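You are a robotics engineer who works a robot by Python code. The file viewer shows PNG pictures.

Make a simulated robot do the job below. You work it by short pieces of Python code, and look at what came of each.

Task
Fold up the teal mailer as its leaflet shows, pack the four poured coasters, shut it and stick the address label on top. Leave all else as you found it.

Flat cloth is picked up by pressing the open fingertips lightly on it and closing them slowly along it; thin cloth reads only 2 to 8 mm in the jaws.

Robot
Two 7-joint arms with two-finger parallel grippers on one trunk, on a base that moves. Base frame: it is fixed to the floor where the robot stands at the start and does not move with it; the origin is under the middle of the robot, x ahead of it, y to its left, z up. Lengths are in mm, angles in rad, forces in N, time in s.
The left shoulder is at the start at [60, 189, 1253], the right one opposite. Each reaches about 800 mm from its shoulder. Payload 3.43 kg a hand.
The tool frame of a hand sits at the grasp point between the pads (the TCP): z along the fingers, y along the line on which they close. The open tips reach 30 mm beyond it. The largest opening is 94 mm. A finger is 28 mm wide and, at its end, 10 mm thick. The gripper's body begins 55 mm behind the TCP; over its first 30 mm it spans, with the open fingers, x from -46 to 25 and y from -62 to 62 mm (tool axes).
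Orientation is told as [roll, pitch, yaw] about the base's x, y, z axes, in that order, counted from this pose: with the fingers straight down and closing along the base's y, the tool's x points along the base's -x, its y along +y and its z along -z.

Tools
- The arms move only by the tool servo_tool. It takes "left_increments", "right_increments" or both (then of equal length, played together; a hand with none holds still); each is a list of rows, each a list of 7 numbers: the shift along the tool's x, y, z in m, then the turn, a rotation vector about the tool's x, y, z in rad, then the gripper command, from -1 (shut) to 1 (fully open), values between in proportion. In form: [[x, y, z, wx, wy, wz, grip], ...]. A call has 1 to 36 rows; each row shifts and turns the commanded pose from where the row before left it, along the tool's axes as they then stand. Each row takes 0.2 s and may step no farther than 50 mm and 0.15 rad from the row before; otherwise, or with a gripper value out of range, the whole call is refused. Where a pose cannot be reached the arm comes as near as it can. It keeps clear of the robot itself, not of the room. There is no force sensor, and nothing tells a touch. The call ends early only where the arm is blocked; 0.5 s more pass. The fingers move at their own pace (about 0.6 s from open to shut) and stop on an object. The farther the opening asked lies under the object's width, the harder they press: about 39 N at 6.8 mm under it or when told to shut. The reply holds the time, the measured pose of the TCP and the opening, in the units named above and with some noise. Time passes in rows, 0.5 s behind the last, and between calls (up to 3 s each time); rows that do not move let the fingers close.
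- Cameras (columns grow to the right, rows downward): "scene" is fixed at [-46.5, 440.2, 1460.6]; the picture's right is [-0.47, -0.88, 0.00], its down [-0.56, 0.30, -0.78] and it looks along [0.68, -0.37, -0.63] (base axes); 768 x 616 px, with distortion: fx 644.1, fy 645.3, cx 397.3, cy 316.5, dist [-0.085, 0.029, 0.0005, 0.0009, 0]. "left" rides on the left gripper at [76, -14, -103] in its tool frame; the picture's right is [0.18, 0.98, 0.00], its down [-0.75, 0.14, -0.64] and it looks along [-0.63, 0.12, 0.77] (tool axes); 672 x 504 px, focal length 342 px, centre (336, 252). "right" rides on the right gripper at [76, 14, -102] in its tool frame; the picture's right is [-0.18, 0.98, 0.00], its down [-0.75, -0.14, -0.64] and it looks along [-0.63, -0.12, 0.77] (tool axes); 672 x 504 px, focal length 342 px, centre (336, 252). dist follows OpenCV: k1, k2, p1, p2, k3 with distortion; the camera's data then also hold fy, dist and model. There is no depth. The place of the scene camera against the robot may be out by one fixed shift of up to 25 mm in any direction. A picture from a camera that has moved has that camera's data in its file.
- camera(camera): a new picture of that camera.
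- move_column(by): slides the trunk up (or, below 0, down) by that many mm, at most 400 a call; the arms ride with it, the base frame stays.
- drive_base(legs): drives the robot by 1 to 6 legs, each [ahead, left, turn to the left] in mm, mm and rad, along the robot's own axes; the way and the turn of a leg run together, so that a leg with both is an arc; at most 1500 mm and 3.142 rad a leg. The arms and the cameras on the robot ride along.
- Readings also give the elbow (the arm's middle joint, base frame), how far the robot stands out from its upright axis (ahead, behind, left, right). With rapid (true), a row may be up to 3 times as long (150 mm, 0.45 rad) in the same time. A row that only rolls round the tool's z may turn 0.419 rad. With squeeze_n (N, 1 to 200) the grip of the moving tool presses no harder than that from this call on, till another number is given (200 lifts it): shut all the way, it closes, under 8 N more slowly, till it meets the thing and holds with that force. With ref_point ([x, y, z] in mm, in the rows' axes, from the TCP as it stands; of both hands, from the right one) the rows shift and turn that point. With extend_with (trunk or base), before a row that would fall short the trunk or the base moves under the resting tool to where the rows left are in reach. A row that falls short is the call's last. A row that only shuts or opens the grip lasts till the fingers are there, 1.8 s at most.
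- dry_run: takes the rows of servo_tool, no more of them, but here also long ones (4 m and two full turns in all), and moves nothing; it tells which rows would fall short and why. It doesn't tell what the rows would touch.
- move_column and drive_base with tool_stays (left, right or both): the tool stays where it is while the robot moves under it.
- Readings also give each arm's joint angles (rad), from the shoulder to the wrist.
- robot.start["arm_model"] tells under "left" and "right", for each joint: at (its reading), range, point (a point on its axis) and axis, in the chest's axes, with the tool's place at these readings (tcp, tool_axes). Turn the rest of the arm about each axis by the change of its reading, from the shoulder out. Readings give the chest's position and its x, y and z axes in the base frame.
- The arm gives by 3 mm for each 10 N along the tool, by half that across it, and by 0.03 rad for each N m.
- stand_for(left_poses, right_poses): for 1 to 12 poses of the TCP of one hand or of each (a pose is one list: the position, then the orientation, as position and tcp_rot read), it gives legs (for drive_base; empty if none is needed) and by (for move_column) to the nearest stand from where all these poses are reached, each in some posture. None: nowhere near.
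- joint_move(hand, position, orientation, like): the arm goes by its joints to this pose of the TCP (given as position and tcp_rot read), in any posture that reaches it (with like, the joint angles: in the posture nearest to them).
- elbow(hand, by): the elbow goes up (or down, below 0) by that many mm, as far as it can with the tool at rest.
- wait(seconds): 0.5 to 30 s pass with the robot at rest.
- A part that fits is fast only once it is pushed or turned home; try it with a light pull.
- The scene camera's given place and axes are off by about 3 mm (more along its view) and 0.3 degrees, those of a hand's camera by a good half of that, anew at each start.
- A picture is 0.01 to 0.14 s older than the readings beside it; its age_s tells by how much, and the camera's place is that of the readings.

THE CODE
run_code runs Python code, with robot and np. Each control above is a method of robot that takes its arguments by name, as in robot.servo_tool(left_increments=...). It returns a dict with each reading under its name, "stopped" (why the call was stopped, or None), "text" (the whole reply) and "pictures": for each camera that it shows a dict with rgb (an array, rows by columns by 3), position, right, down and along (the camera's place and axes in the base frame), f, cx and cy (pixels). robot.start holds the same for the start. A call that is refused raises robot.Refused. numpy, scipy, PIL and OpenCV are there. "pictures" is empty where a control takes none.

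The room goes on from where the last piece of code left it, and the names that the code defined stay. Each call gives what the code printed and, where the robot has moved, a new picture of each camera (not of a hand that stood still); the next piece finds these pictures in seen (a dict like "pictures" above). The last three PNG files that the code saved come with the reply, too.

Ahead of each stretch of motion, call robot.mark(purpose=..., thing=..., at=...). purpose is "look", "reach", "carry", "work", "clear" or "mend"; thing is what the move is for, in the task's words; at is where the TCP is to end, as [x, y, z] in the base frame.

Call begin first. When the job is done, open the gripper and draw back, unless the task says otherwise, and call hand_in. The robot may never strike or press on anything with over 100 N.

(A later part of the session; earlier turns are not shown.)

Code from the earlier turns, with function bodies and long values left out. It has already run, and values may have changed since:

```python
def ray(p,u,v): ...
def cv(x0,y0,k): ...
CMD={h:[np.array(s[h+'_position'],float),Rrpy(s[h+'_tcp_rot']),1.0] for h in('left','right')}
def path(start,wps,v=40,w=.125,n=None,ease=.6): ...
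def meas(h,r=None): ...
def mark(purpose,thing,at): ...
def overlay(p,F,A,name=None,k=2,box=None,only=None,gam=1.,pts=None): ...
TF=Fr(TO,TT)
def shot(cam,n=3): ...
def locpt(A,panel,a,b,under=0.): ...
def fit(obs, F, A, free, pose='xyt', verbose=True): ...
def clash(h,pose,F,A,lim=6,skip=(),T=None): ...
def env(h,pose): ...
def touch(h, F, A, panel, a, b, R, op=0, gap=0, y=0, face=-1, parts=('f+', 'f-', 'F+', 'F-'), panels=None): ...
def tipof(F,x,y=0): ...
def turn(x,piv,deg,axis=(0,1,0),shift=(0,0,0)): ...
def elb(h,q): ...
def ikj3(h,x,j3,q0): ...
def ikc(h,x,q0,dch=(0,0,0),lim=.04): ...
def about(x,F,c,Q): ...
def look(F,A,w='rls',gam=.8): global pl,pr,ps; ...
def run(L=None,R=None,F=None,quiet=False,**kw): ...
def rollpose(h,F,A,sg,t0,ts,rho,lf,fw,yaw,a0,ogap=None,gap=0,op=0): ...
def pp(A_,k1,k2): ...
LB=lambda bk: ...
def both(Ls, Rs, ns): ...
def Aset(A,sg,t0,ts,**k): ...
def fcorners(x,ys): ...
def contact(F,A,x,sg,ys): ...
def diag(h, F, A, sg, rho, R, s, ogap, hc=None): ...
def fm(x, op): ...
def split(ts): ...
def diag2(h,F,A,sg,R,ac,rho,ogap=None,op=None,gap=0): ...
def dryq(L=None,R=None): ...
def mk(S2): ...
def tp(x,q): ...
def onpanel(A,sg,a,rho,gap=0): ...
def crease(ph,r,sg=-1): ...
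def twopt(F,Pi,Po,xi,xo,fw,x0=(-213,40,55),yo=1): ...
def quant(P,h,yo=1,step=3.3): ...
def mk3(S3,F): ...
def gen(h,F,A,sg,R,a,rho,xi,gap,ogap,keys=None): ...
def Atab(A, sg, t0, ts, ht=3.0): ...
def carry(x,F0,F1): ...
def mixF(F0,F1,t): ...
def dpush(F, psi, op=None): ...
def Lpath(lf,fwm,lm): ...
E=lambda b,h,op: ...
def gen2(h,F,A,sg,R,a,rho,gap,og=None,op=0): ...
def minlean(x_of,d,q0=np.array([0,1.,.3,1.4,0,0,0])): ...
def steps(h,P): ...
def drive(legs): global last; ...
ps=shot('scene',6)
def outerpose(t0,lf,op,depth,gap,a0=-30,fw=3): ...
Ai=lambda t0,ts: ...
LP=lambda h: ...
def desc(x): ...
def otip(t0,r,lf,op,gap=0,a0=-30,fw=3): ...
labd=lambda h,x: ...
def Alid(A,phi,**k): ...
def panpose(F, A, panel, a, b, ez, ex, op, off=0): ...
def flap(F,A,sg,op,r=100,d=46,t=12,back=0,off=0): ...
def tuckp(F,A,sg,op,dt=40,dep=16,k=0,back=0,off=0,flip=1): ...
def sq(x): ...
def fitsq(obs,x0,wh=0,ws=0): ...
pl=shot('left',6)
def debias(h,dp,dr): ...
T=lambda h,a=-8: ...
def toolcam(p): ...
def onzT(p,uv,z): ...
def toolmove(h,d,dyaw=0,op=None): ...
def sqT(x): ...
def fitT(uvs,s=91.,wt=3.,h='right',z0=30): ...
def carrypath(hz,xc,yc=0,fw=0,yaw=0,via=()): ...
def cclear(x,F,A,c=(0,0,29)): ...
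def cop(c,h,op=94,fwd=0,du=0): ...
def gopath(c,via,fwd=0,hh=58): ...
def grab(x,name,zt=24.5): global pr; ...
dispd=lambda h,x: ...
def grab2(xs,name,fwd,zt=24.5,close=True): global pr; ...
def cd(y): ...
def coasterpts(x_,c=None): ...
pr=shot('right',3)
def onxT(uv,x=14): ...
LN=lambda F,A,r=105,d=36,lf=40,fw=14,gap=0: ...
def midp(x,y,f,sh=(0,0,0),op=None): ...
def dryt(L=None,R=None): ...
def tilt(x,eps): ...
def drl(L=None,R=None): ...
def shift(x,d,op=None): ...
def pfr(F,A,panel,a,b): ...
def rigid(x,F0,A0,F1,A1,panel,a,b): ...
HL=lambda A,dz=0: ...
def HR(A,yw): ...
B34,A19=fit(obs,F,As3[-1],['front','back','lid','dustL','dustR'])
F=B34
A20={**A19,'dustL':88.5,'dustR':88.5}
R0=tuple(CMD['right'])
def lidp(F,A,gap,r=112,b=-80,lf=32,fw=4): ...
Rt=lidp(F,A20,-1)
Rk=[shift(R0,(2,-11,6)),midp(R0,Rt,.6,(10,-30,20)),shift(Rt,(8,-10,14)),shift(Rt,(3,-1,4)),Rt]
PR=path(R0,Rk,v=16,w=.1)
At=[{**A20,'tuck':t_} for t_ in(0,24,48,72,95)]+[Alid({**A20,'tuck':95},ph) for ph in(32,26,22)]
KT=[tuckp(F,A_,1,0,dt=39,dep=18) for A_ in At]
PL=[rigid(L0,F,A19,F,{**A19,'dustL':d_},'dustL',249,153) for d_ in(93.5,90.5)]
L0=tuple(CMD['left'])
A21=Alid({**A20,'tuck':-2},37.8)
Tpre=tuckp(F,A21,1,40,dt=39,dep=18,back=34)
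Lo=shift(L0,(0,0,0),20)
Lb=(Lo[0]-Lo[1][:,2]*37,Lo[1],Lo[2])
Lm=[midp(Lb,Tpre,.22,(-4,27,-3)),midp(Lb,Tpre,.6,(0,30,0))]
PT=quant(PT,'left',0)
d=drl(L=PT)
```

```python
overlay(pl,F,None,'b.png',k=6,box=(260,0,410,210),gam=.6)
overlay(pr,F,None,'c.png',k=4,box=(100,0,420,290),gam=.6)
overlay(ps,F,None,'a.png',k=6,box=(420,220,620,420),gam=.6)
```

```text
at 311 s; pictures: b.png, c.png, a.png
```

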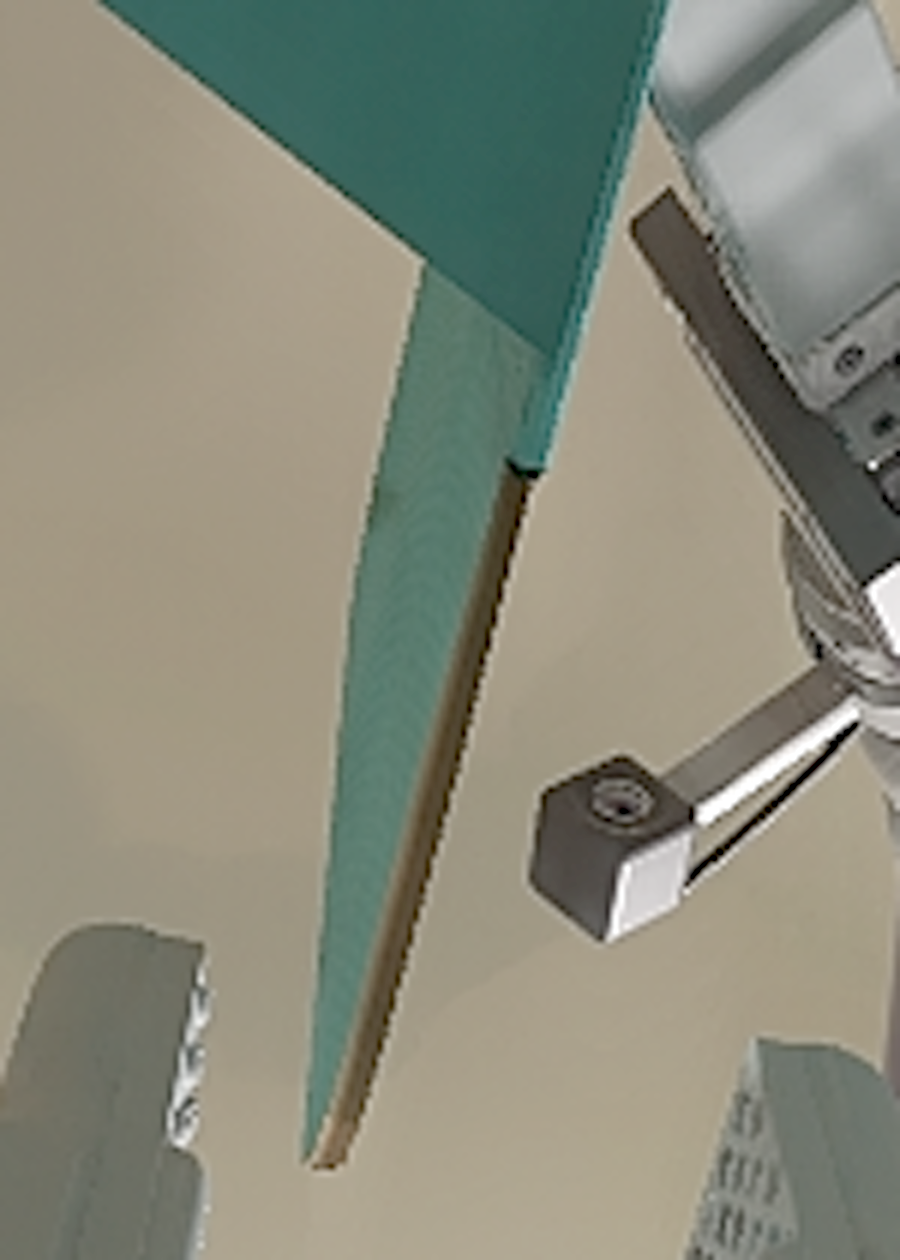

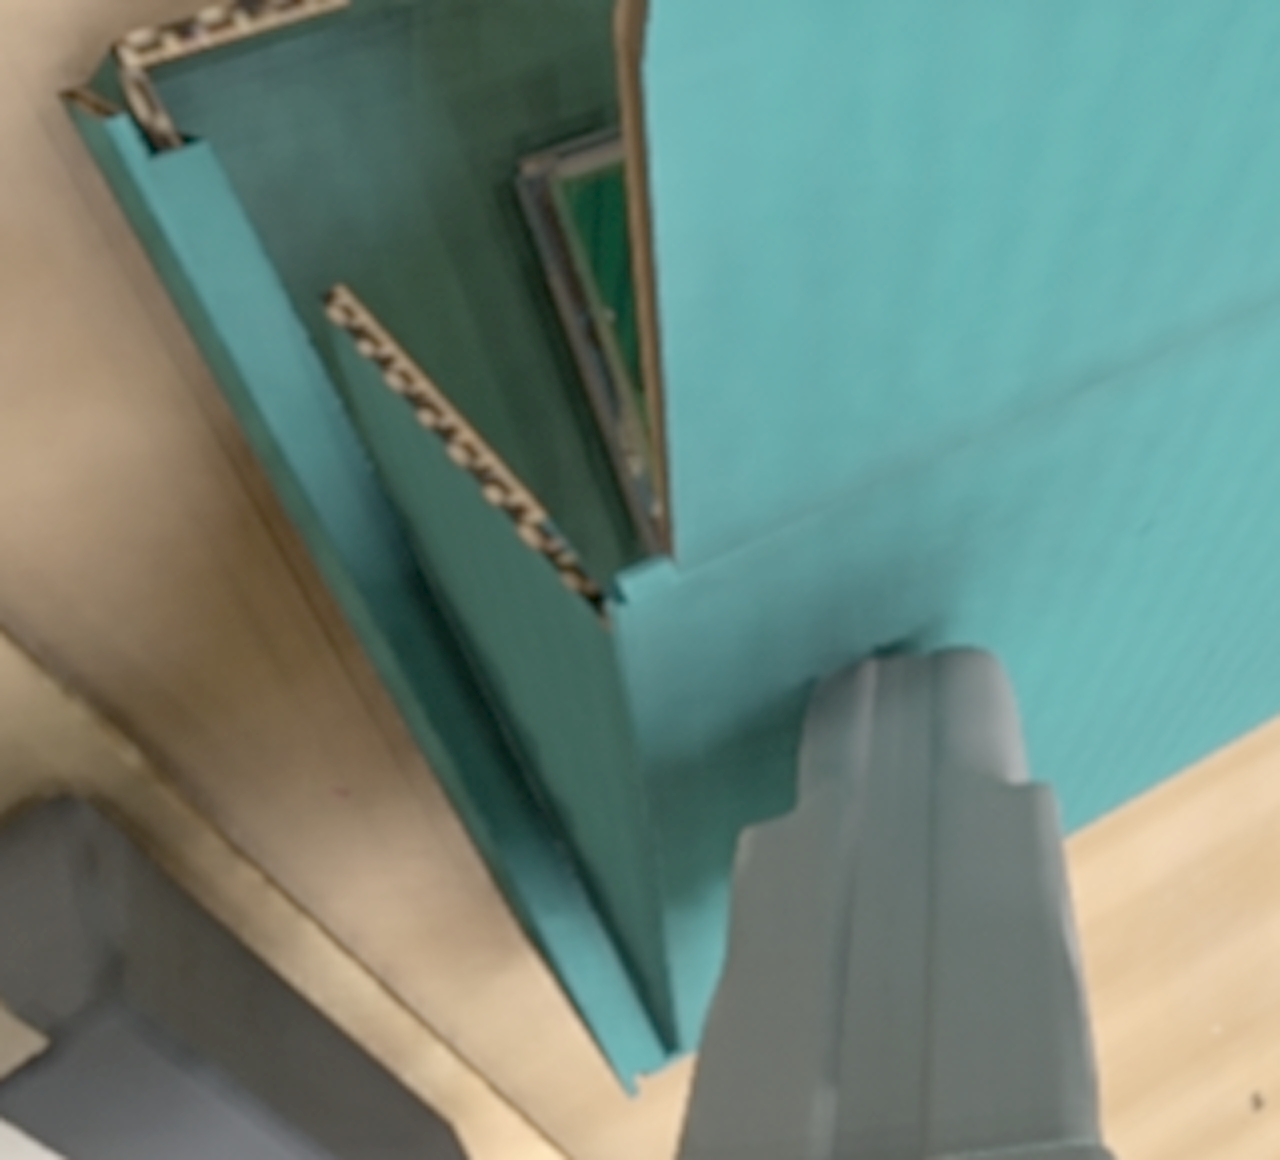

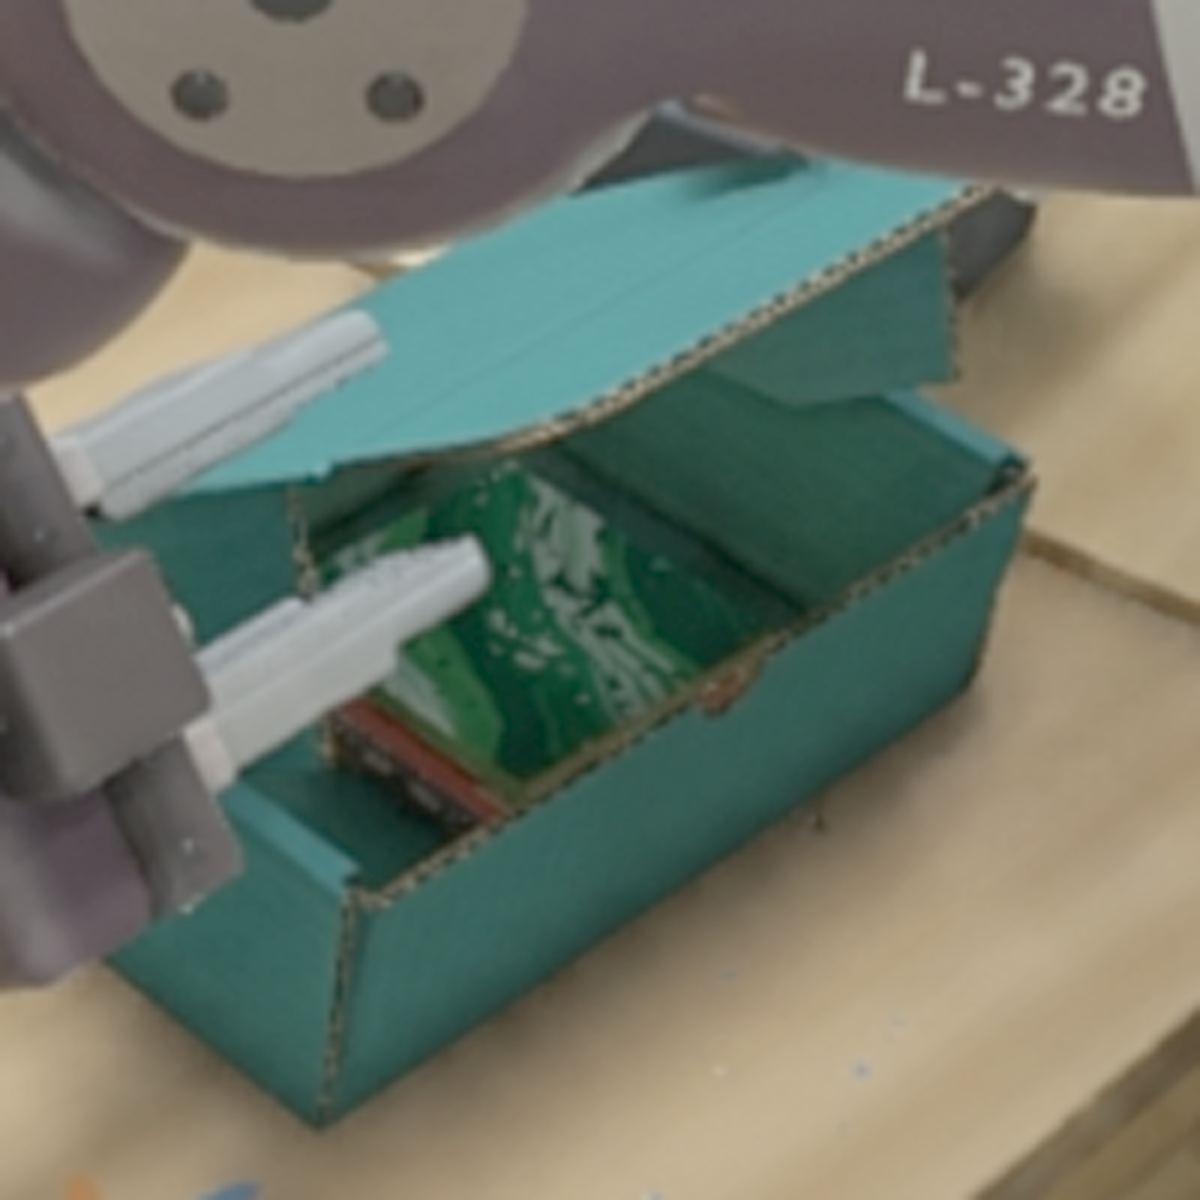

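```python
ca_=cv(420,220,6);cb_=cv(260,0,6);cc_=cv(100,0,4)
obs=[(ps,'outL',-77.5,118,ca_(322,1126)),(ps,'front',-149.5,116,ca_(362,900)),(ps,'front',-149.5,-116,ca_(1030,478)),(ps,'front',-76,-116,ca_(970,683)),(ps,'lid',297,108,ca_(322,474)),(ps,'dustR',214,-171,ca_(792,406)),(ps,'dustR',268,-171,ca_(956,379)),
 (pl,'lid',297,108,cb_(528,466)),(pl,'dustL',290,107,cb_(553,362)),
 (pr,'outR',-77.5,-118,cc_(70,97)),(pr,'outR',-77.5,-191,cc_(118,116)),(pr,'front',-149.5,-116,cc_(125,55)),(pr,'inR',-74,-198,cc_(192,143)),(pr,'outR',77.5,-191,cc_(636,1085)),(pr,'dustR',268,-171,cc_(332,292)),(pr,'dustR',290,-107,cc_(604,607)),(pr,'lid',297,-108,cc_(619,585)),(pr,'lid',149,-107,cc_(680,1052)),(pr,'outL',77.5,191,(487,141))]
B35,A22=fit(obs,F,A21,['front','back','lid','dustL','dustR'])
print(TF.inv(B35.p(0,0,0)),np.degrees(B35.th-TF.th),180-A22['back']-A22['lid'])
# tuck angle and outline from both hand cameras
for ps_ in(-4,-2,0,2,4):
    A_={**A22,'tuck':ps_};o,M=pfr(B35,A_,'tuck',297,0);out=[]
    for p_,uv in((pl,cb_(510,490)),(pl,cb_(365,1075)),(pl,cb_(330,1165)),(pr,cc_(662,550)),(pr,cc_(628,55))):
        c,d=ray(p_,*uv);tpl=(o-c)@M[:,2]/(d@M[:,2]);out.append((M.T@(c+d*tpl-o))[:2].round(0).tolist())
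    print(ps_,out)
overlay(pl,B35,{**A22,'tuck':0},'b.png',k=6,box=(260,0,410,210),gam=.6,only=['tuck','lid','dustL']);overlay(ps,B35,{**A22,'tuck':0},'a.png',k=6,box=(420,220,620,420),gam=.6)
```

```text
shift [ 1.3 -1.1  0. ] rot [ 0.  -0.  -0.5] {'front': np.float64(85.0), 'back': np.float64(91.6), 'lid': np.float64(52.9), 'dustL': np.float64(88.5), 'dustR': np.float64(89.2)} res [ 1.5  0.   3.2 -0.4  2.4 -1.9 -0.1 -0.1 -0.8  1.3  1.5 -0.5  1.   0.5
 -0.3  0.1  0.7 -2.5 -1.  -1.9  1.5  1.1 -2.6  1.3  3.6 -1.6  0.9  1.
 -0.1 -2.3  3.7  4.4 -4.7 -0.7  1.4 -1.7 -0.1 -0.2]
[ 187.9 -472.2    0. ] -0.8371673743175407 35.47486000578471
-4 [[4.0, 99.0], [67.0, 67.0], [97.0, 35.0], [1.0, -102.0], [46.0, -103.0]]
-2 [[3.0, 100.0], [53.0, 94.0], [71.0, 79.0], [1.0, -102.0], [45.0, -102.0]]
0 [[3.0, 102.0], [43.0, 112.0], [57.0, 104.0], [1.0, -102.0], [43.0, -102.0]]
2 [[3.0, 103.0], [37.0, 125.0], [47.0, 121.0], [0.0, -102.0], [42.0, -101.0]]
4 [[3.0, 104.0], [32.0, 134.0], [40.0, 133.0], [0.0, -102.0], [41.0, -100.0]]
at 311 s; pictures: b.png, a.png
```

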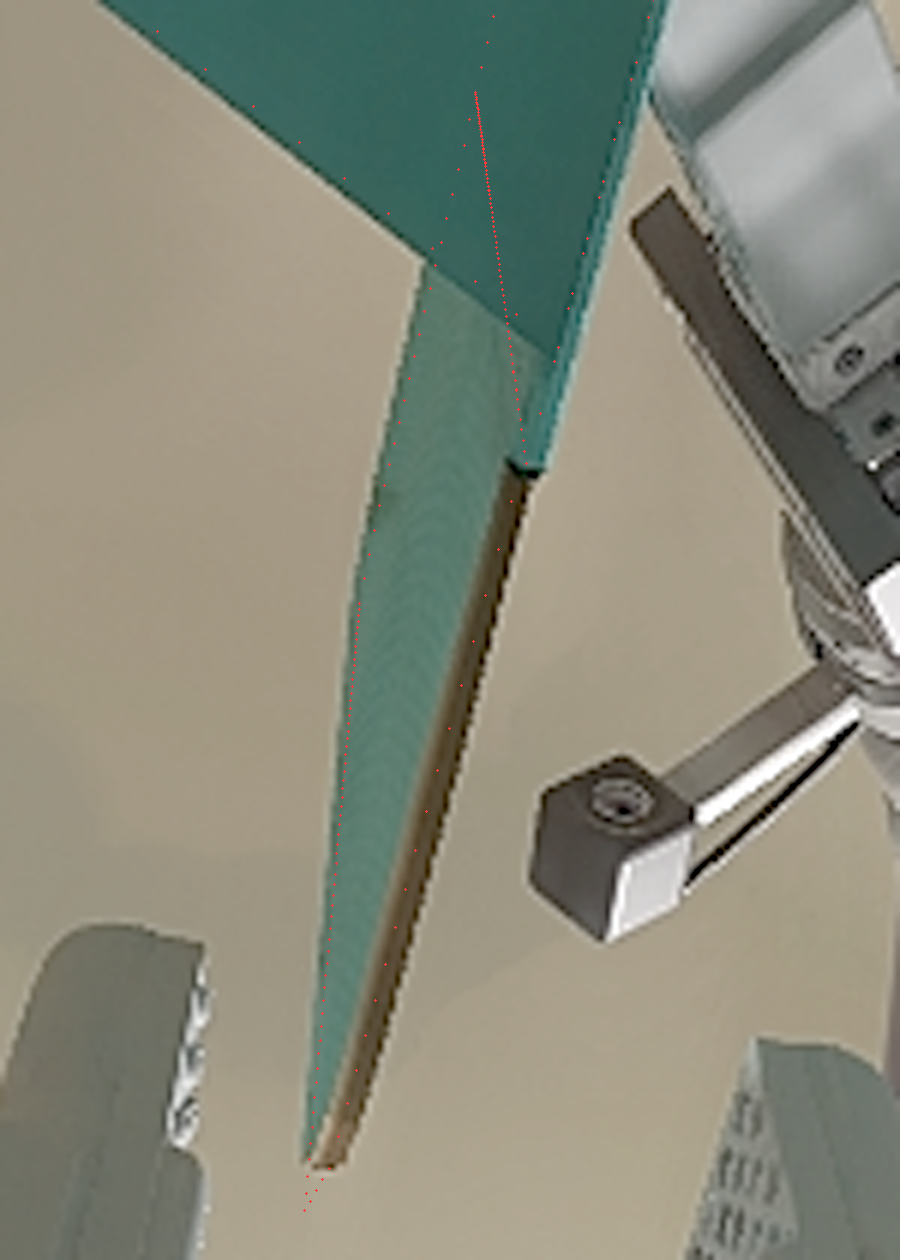

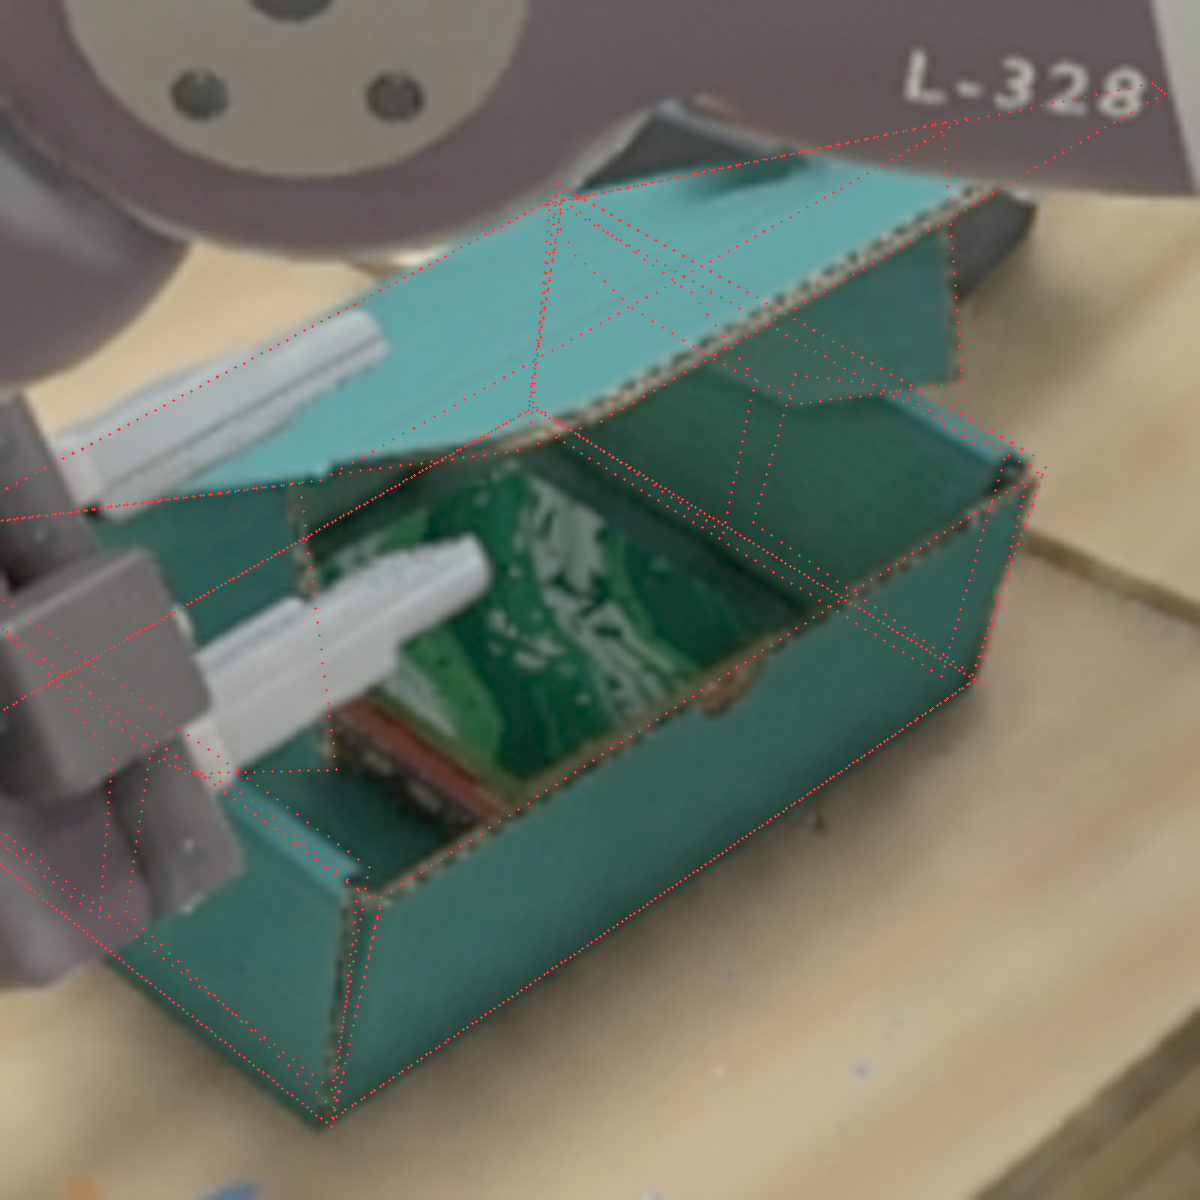

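```python
F=B35;A23={**A22,'tuck':-1};ph1=180-A23['back']-A23['lid']
pm,Rm_=meas('left');CMD['left']=[pm,Rm_,CMD['left'][2]]
TP=lambda A,op=0,**k:tuckp(F,A,1,op,dt=35,dep=17.5,**k)
L0=tuple(CMD['left'])
PG=path(L0,[TP(A23,30,back=14),TP(A23,22)],n=4)+[TP(A23,8),TP(A23,0)]
PG=quant(PG,'left',0)
for x in PG: print(tipof(F,x),round((x[2]+1)*47),clash('left',x,F,A23,lim=5))
psis=-1+99.5*np.cumsum(np.r_[.5,np.ones(12),.6,.3])/13.4
Ar=[{**A23,'tuck':t_} for t_ in psis];PRoll=[TP(A_) for A_ in Ar]
R0=tuple(CMD['right'])
def lidq(A,gap,r=42,b=-70): return touch('right',F,A,'lid',149+r,b,R0[1],op=0,gap=gap)
Rn=lidq(A23,0.5)
PRr=path(R0,[shift(R0,(8,0,8)),shift(Rn,(2,0,14)),Rn],n=9)
for x in PRr: print('R',tipof(F,x),clash('right',x,F,Ar[-1],lim=8),labd('right',x))
for x,A_ in zip(PRoll[-4:],Ar[-4:]): print(tipof(F,x),clash('left',x,F,A_,lim=5,skip=('tuck',)))
print(steps('left',PG+PRoll),drl(L=PG+PRoll,R=[R0]*8+PRr))
```

```text
[-76. 118. 188.] 37 []
[-75. 105. 183.] 31 []
[-75.  92. 182.] 25 []
[-75.  86. 182.] 25 []
[-75.  86. 182.] 8 [('f+', 'tuck', 5), ('f-', 'tuck', 3)]
[-75.  86. 182.] 0 [('f+', 'tuck', 1), ('f-', 'tuck', -1)]
R [ -6. -79. 156.] [] 122
R [  1. -79. 159.] [] 125
R [ 12. -77. 156.] [] 122
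R [ 24. -75. 150.] [] 116
R [ 36. -73. 141.] [] 108
R [ 44. -71. 132.] [] 99
R [ 48. -70. 122.] [] 90
R [ 47. -70. 113.] [('f-', 'lid', 4)] 82
R [ 46. -70. 108.] [('f+', 'lid', 4), ('f-', 'lid', 2)] 77
[-70.  86. 135.] []
[-66.  86. 132.] [('f-', 'dustL', 4)]
[-64.  86. 131.] [('f-', 'dustL', 2)]
[-62.  86. 130.] [('f-', 'dustL', 1)]
(np.float64(13.7), np.float64(0.13)) every row is in reach
at 311 s; pictures: scene
```

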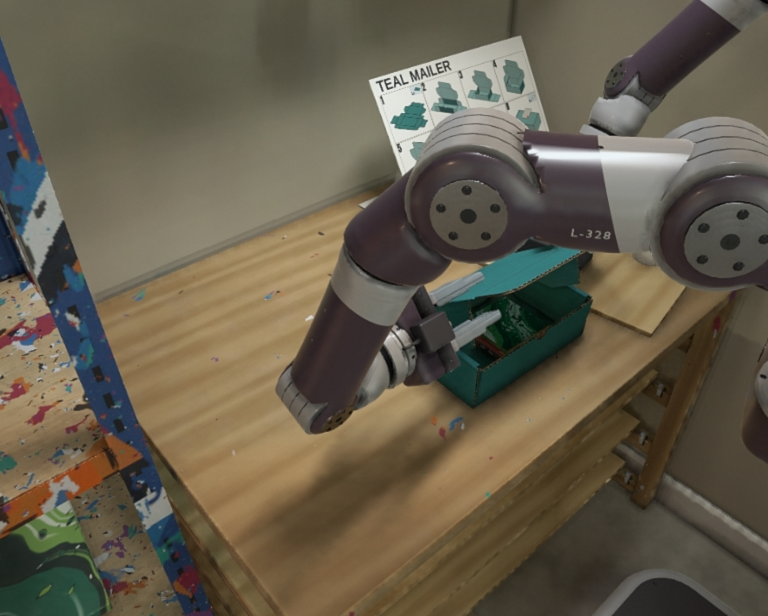

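```python
mark('reach','tuck flap of the teal mailer',PG[-1][0])
run(L=PG,F=F)
pl=shot('left');pr=shot('right');ps=shot('scene')
overlay(pl,F,A23,'b.png',k=5,box=(240,0,440,260),gam=.6,only=['tuck','lid','dustL']);overlay(ps,F,A23,'a.png',k=6,box=(420,220,620,420),gam=.6)
pm,Rm_=meas('left');o,M=pfr(F,A23,'tuck',297,0);print('tip in tuck',M.T@(pm+Rm_[:,2]*30-o))
```

```text
left at [-73.7 116.9 184. ] err [1.  0.4 1.9] rot err mrad [ 2.3 -5.6 -0.9] open 1.7 q [0.56, 1.16, 0.25, 1.41, -2.12, -1.75, -0.67]
right at [-11.2 -93.7 177.1] err [0.  1.1 0.6] rot err mrad [-3.3 -4.2  0.1] open 0.0 q [-0.2, 0.38, 0.8, 1.31, 0.93, 0.66, -0.5]
tip in tuck [35.3 86.9 -2.1]
at 313 s; pictures: scene, left, b.png, a.png
```

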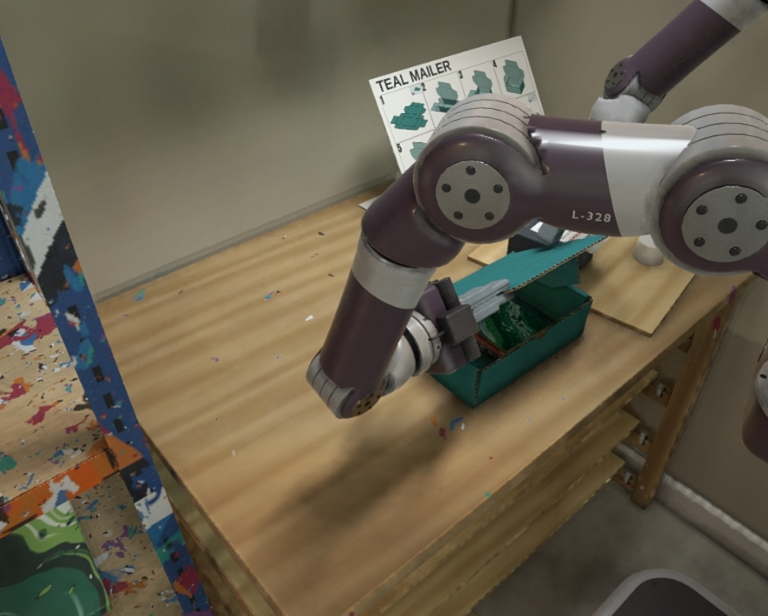

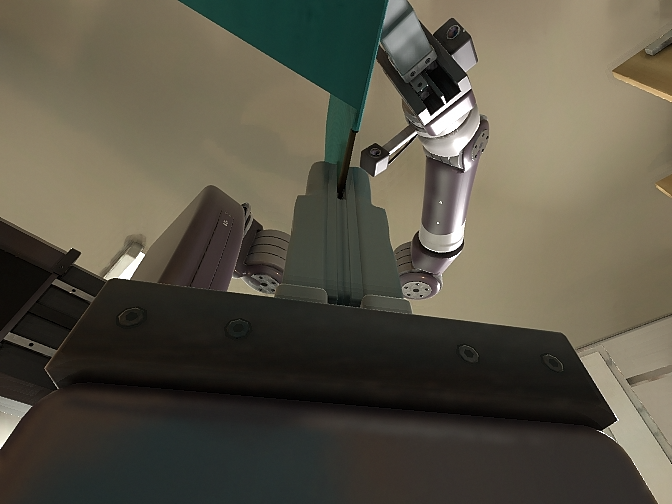

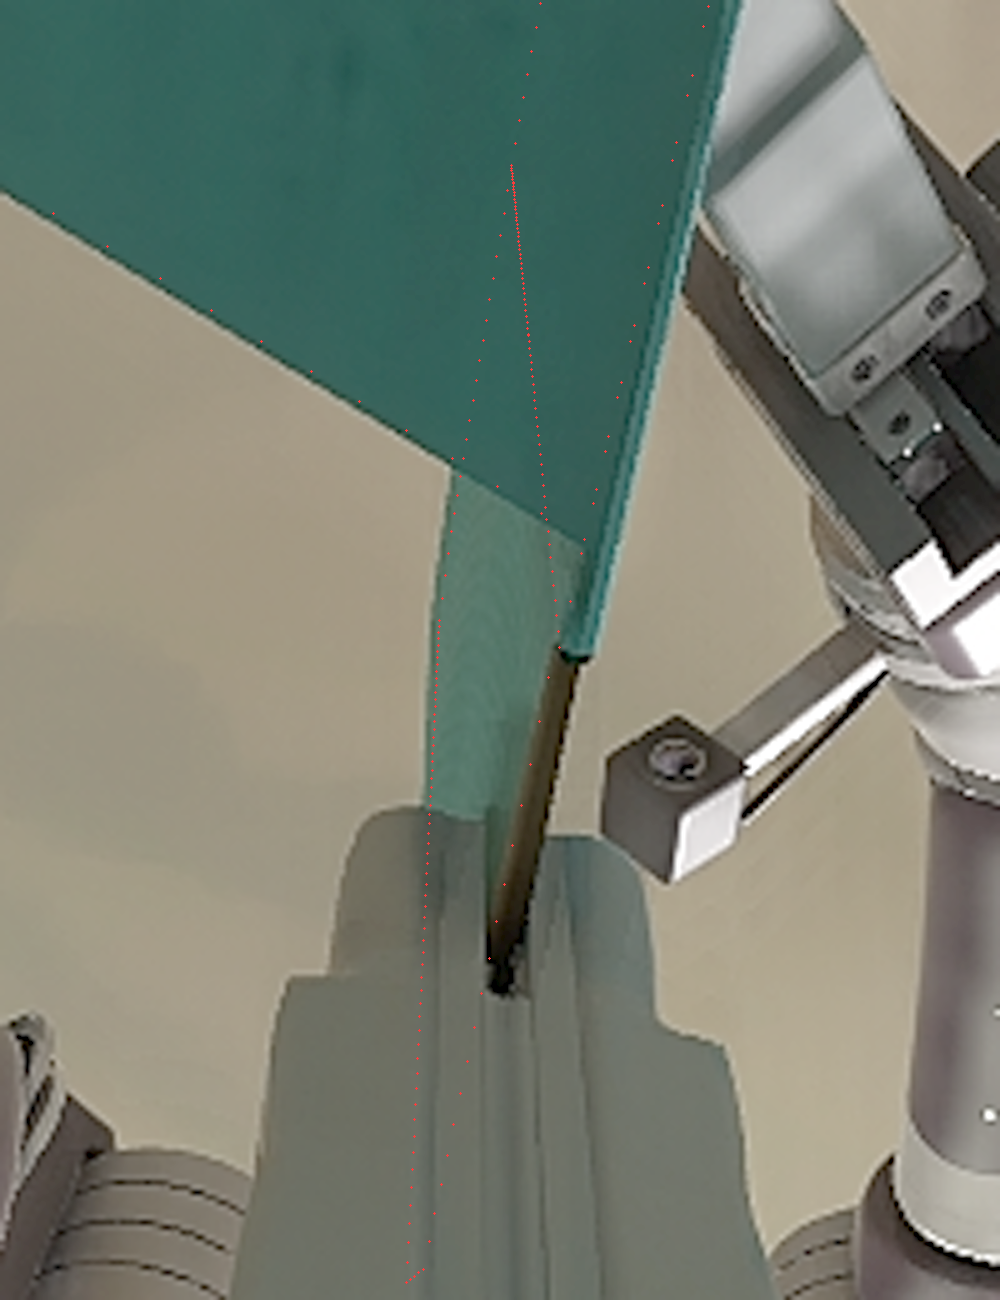

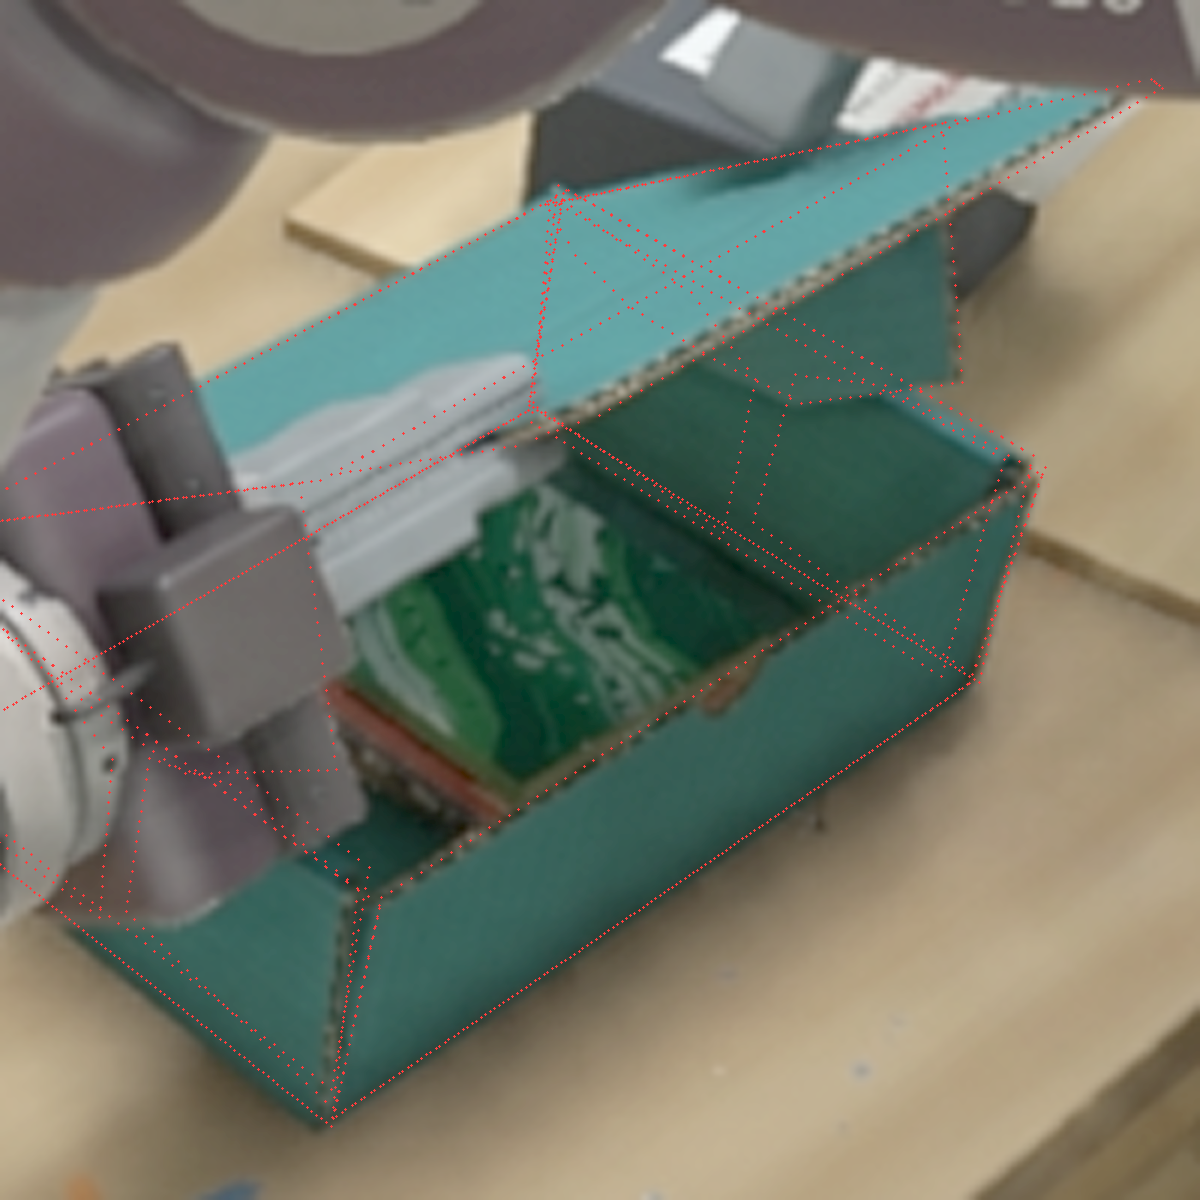

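```python
print(drl(L=PRoll,R=PRr))
mark('work','tuck flap of the teal mailer',PRoll[-1][0])
run(L=PRoll,R=PRr,F=F)
look(F,Ar[-1],'rls')
```

```text
every row is in reach
left at [-61.8 115.5 129.4] err [ 0.7 -1.  -0.7] rot err mrad [ 5.4  3.  -1.7] open 1.7 q [0.55, 1.29, 0.38, 1.11, -2.1, -1.77, -2.36]
right at [ 42.3 -86.3 137.2] err [-1.3 -0.4  3.9] rot err mrad [-2.   1.8  0.2] open 0.0 q [-0.19, 0.69, 0.68, 1.07, 0.86, 0.71, -0.42]
at 316 s; pictures: scene, right, left, b.png, c.png, a.png
```

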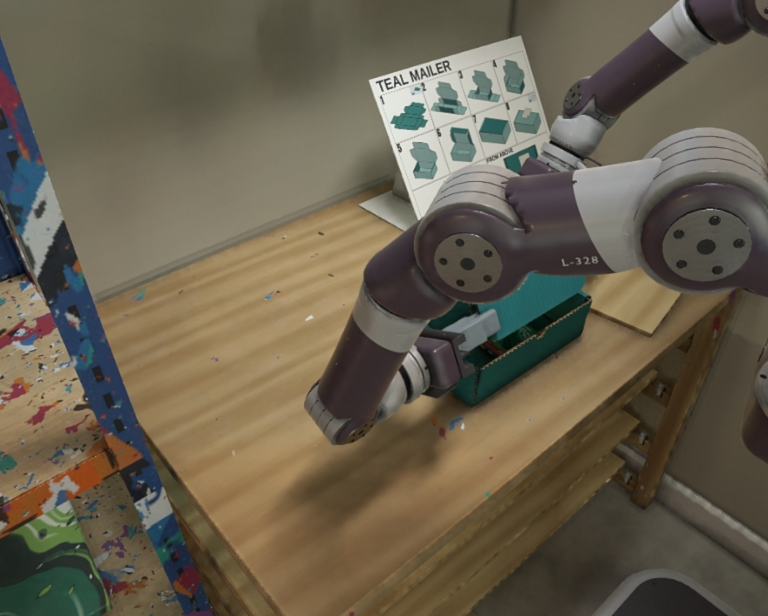

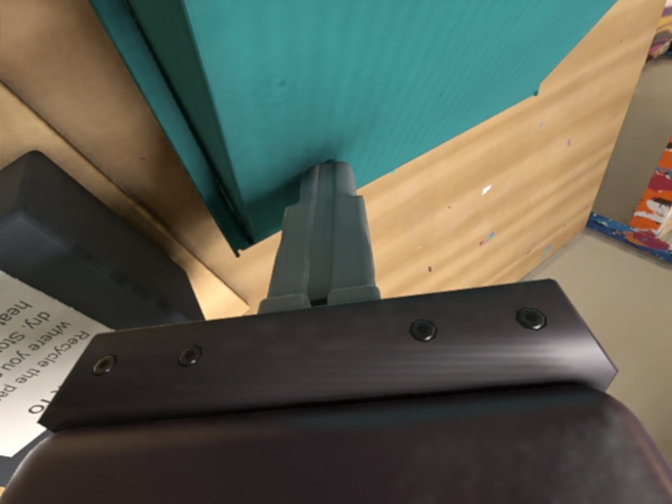

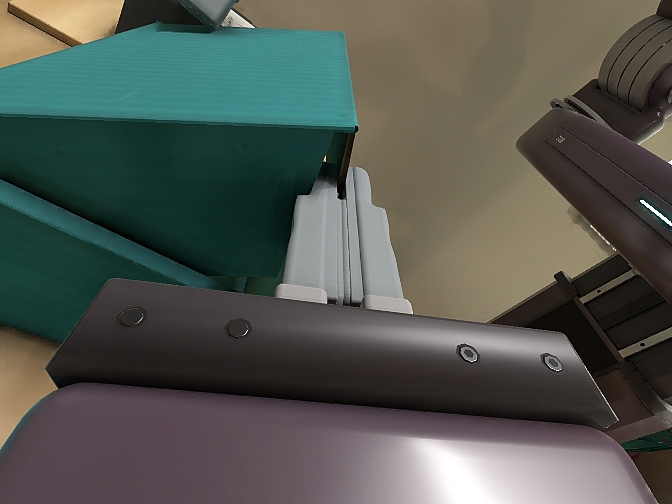

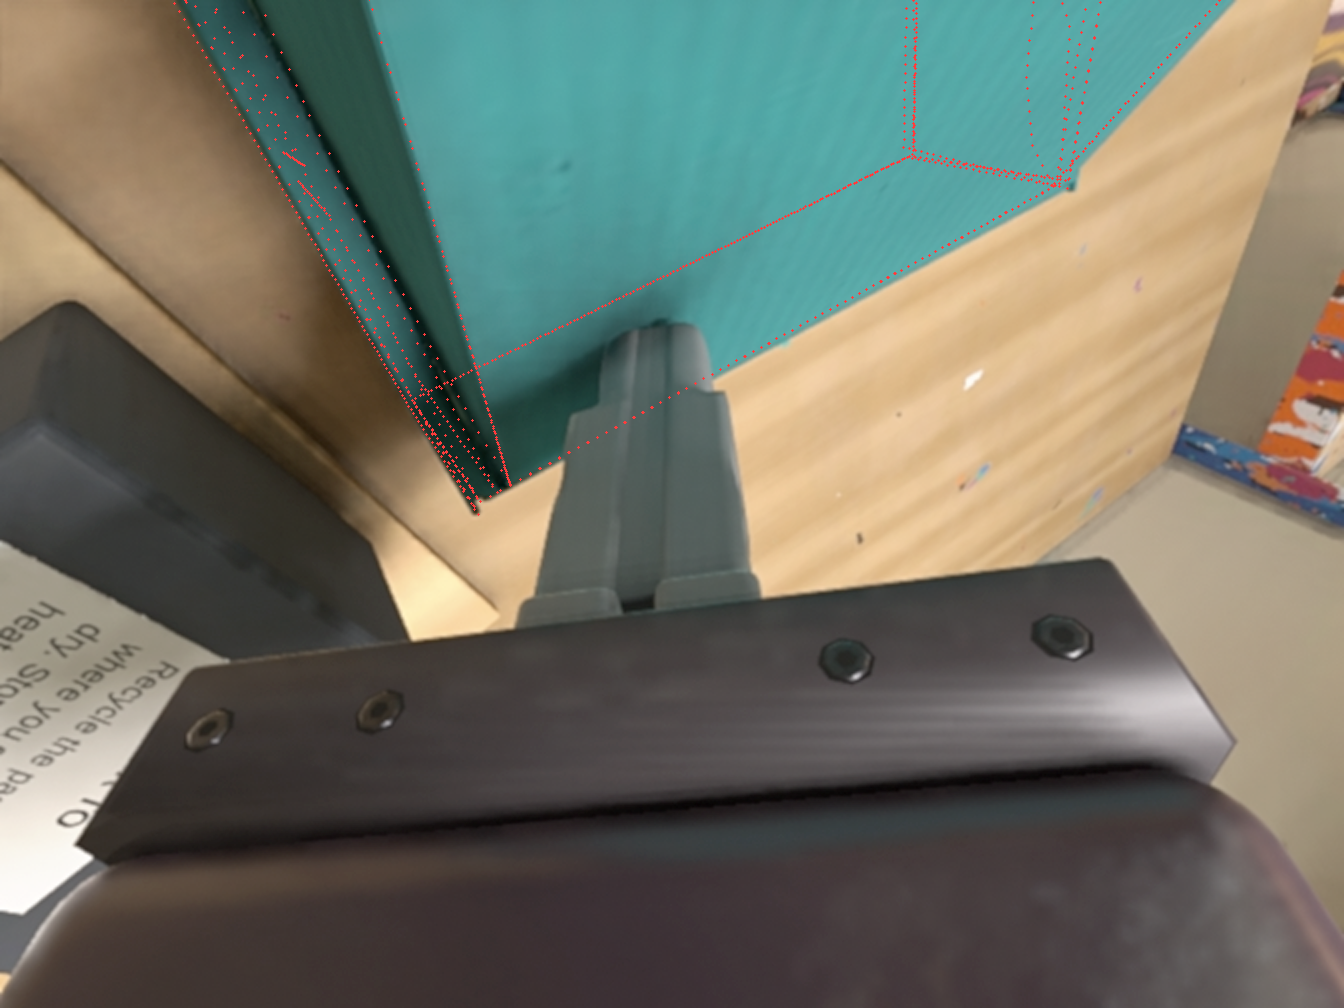

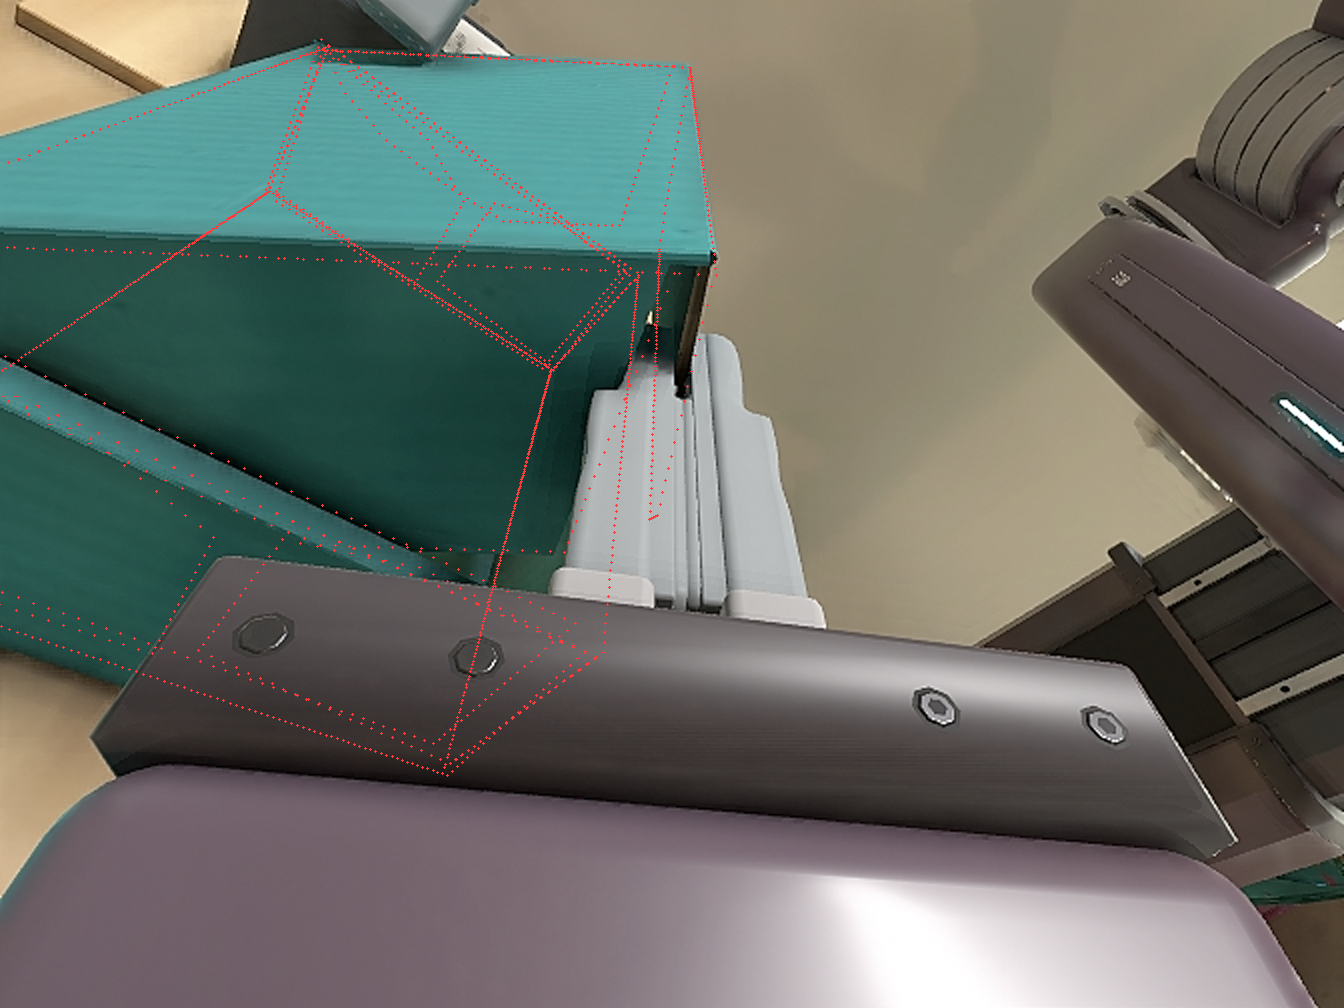

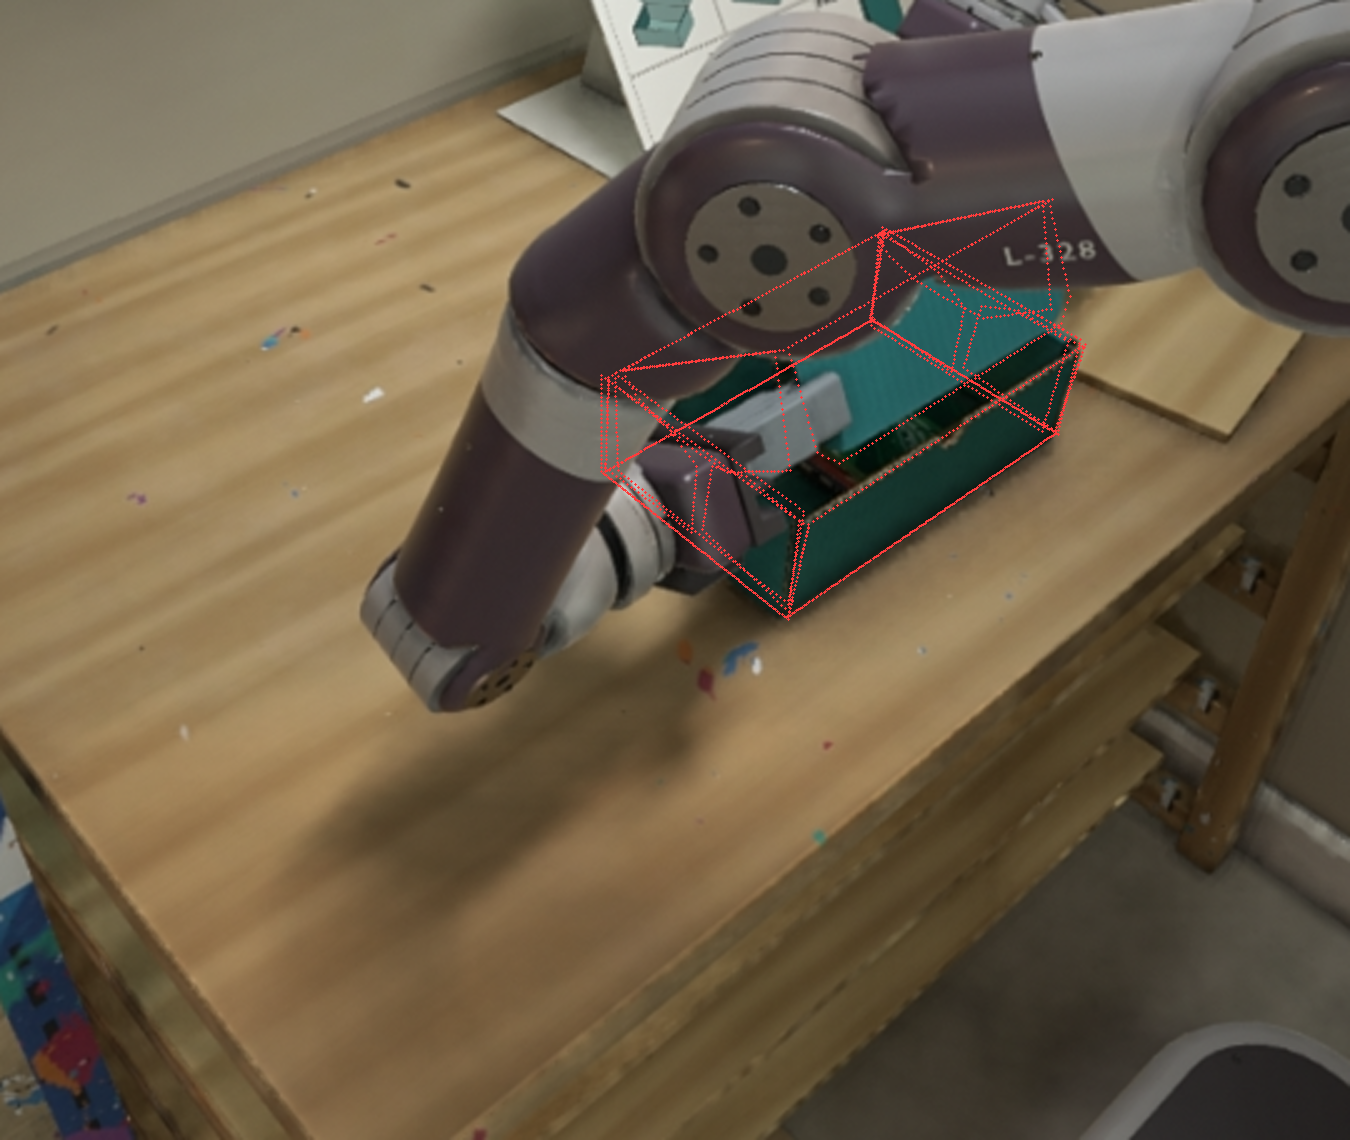

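```python
A24=Ar[-1];L0=tuple(CMD['left']);R0=tuple(CMD['right'])
def St(back,ph,psi=98.5): return Alid({**A24,'back':back,'tuck':psi},ph)
def HRl(A,press): return (R0[0]+F.p(locpt(A,'lid',149+54,-74))-F.p(locpt(A24,'lid',149+54,-74))-[0,0,press],R0[1],-1.)
Ss=[St(91.6,ph1),St(90.3,34.3),St(88.8,32.3),St(87.4,30.2),St(86.8,29)]
PL=[TP(A_) for A_ in Ss];PR=[HRl(A_,3) for A_ in Ss]
for A_ in Ss+[St(86.8,26),St(86.8,22)]: print('tuck tip',locpt(A_,'tuck',365,0),clash('left',TP(A_),F,A_,lim=4,skip=('tuck',)))
print('front top',locpt(A24,'front',-149.5,0),drl(L=PL,R=PR))
mark('work','lid of the teal mailer',PL[-1][0])
run(L=PL,R=PR,F=F)
look(F,Ss[-1],'rl');overlay(ps,F,Ss[-1],'a.png',k=7,box=(440,260,620,420),gam=.6,only=['tuck','front','outL','outR'])
```

```text
tuck tip [-77.4   0.  100.7] [('f-', 'dustL', 1)]
tuck tip [-76.2   0.   97.6] [('f-', 'dustL', 1)]
tuck tip [-75.    0.   92.3] [('f-', 'dustL', 1)]
tuck tip [-73.7   0.   86.6] [('f-', 'dustL', 1)]
tuck tip [-73.2   0.   83.3] [('f-', 'dustL', 1)]
tuck tip [-73.4   0.   75.3] [('f-', 'dustL', 1)]
tuck tip [-73.    0.   64.6] [('f-', 'dustL', 1)]
front top [-82.4   0.   75.6] every row is in reach
left at [-63.3 117.6 114.7] err [-1.6  1.1  0.4] rot err mrad [ 0.6  3.  -5.5] open 1.7 q [0.55, 1.35, 0.37, 1.05, -2.1, -1.78, -2.46]
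right at [ 48.4 -85.9 127.9] err [ 1.9 -0.1  2.9] rot err mrad [ 0.3  6.6 -0.7] open 0.0 q [-0.19, 0.73, 0.67, 1.04, 0.86, 0.72, -0.42]
at 317 s; pictures: scene, right, left, b.png, c.png, a.png
```

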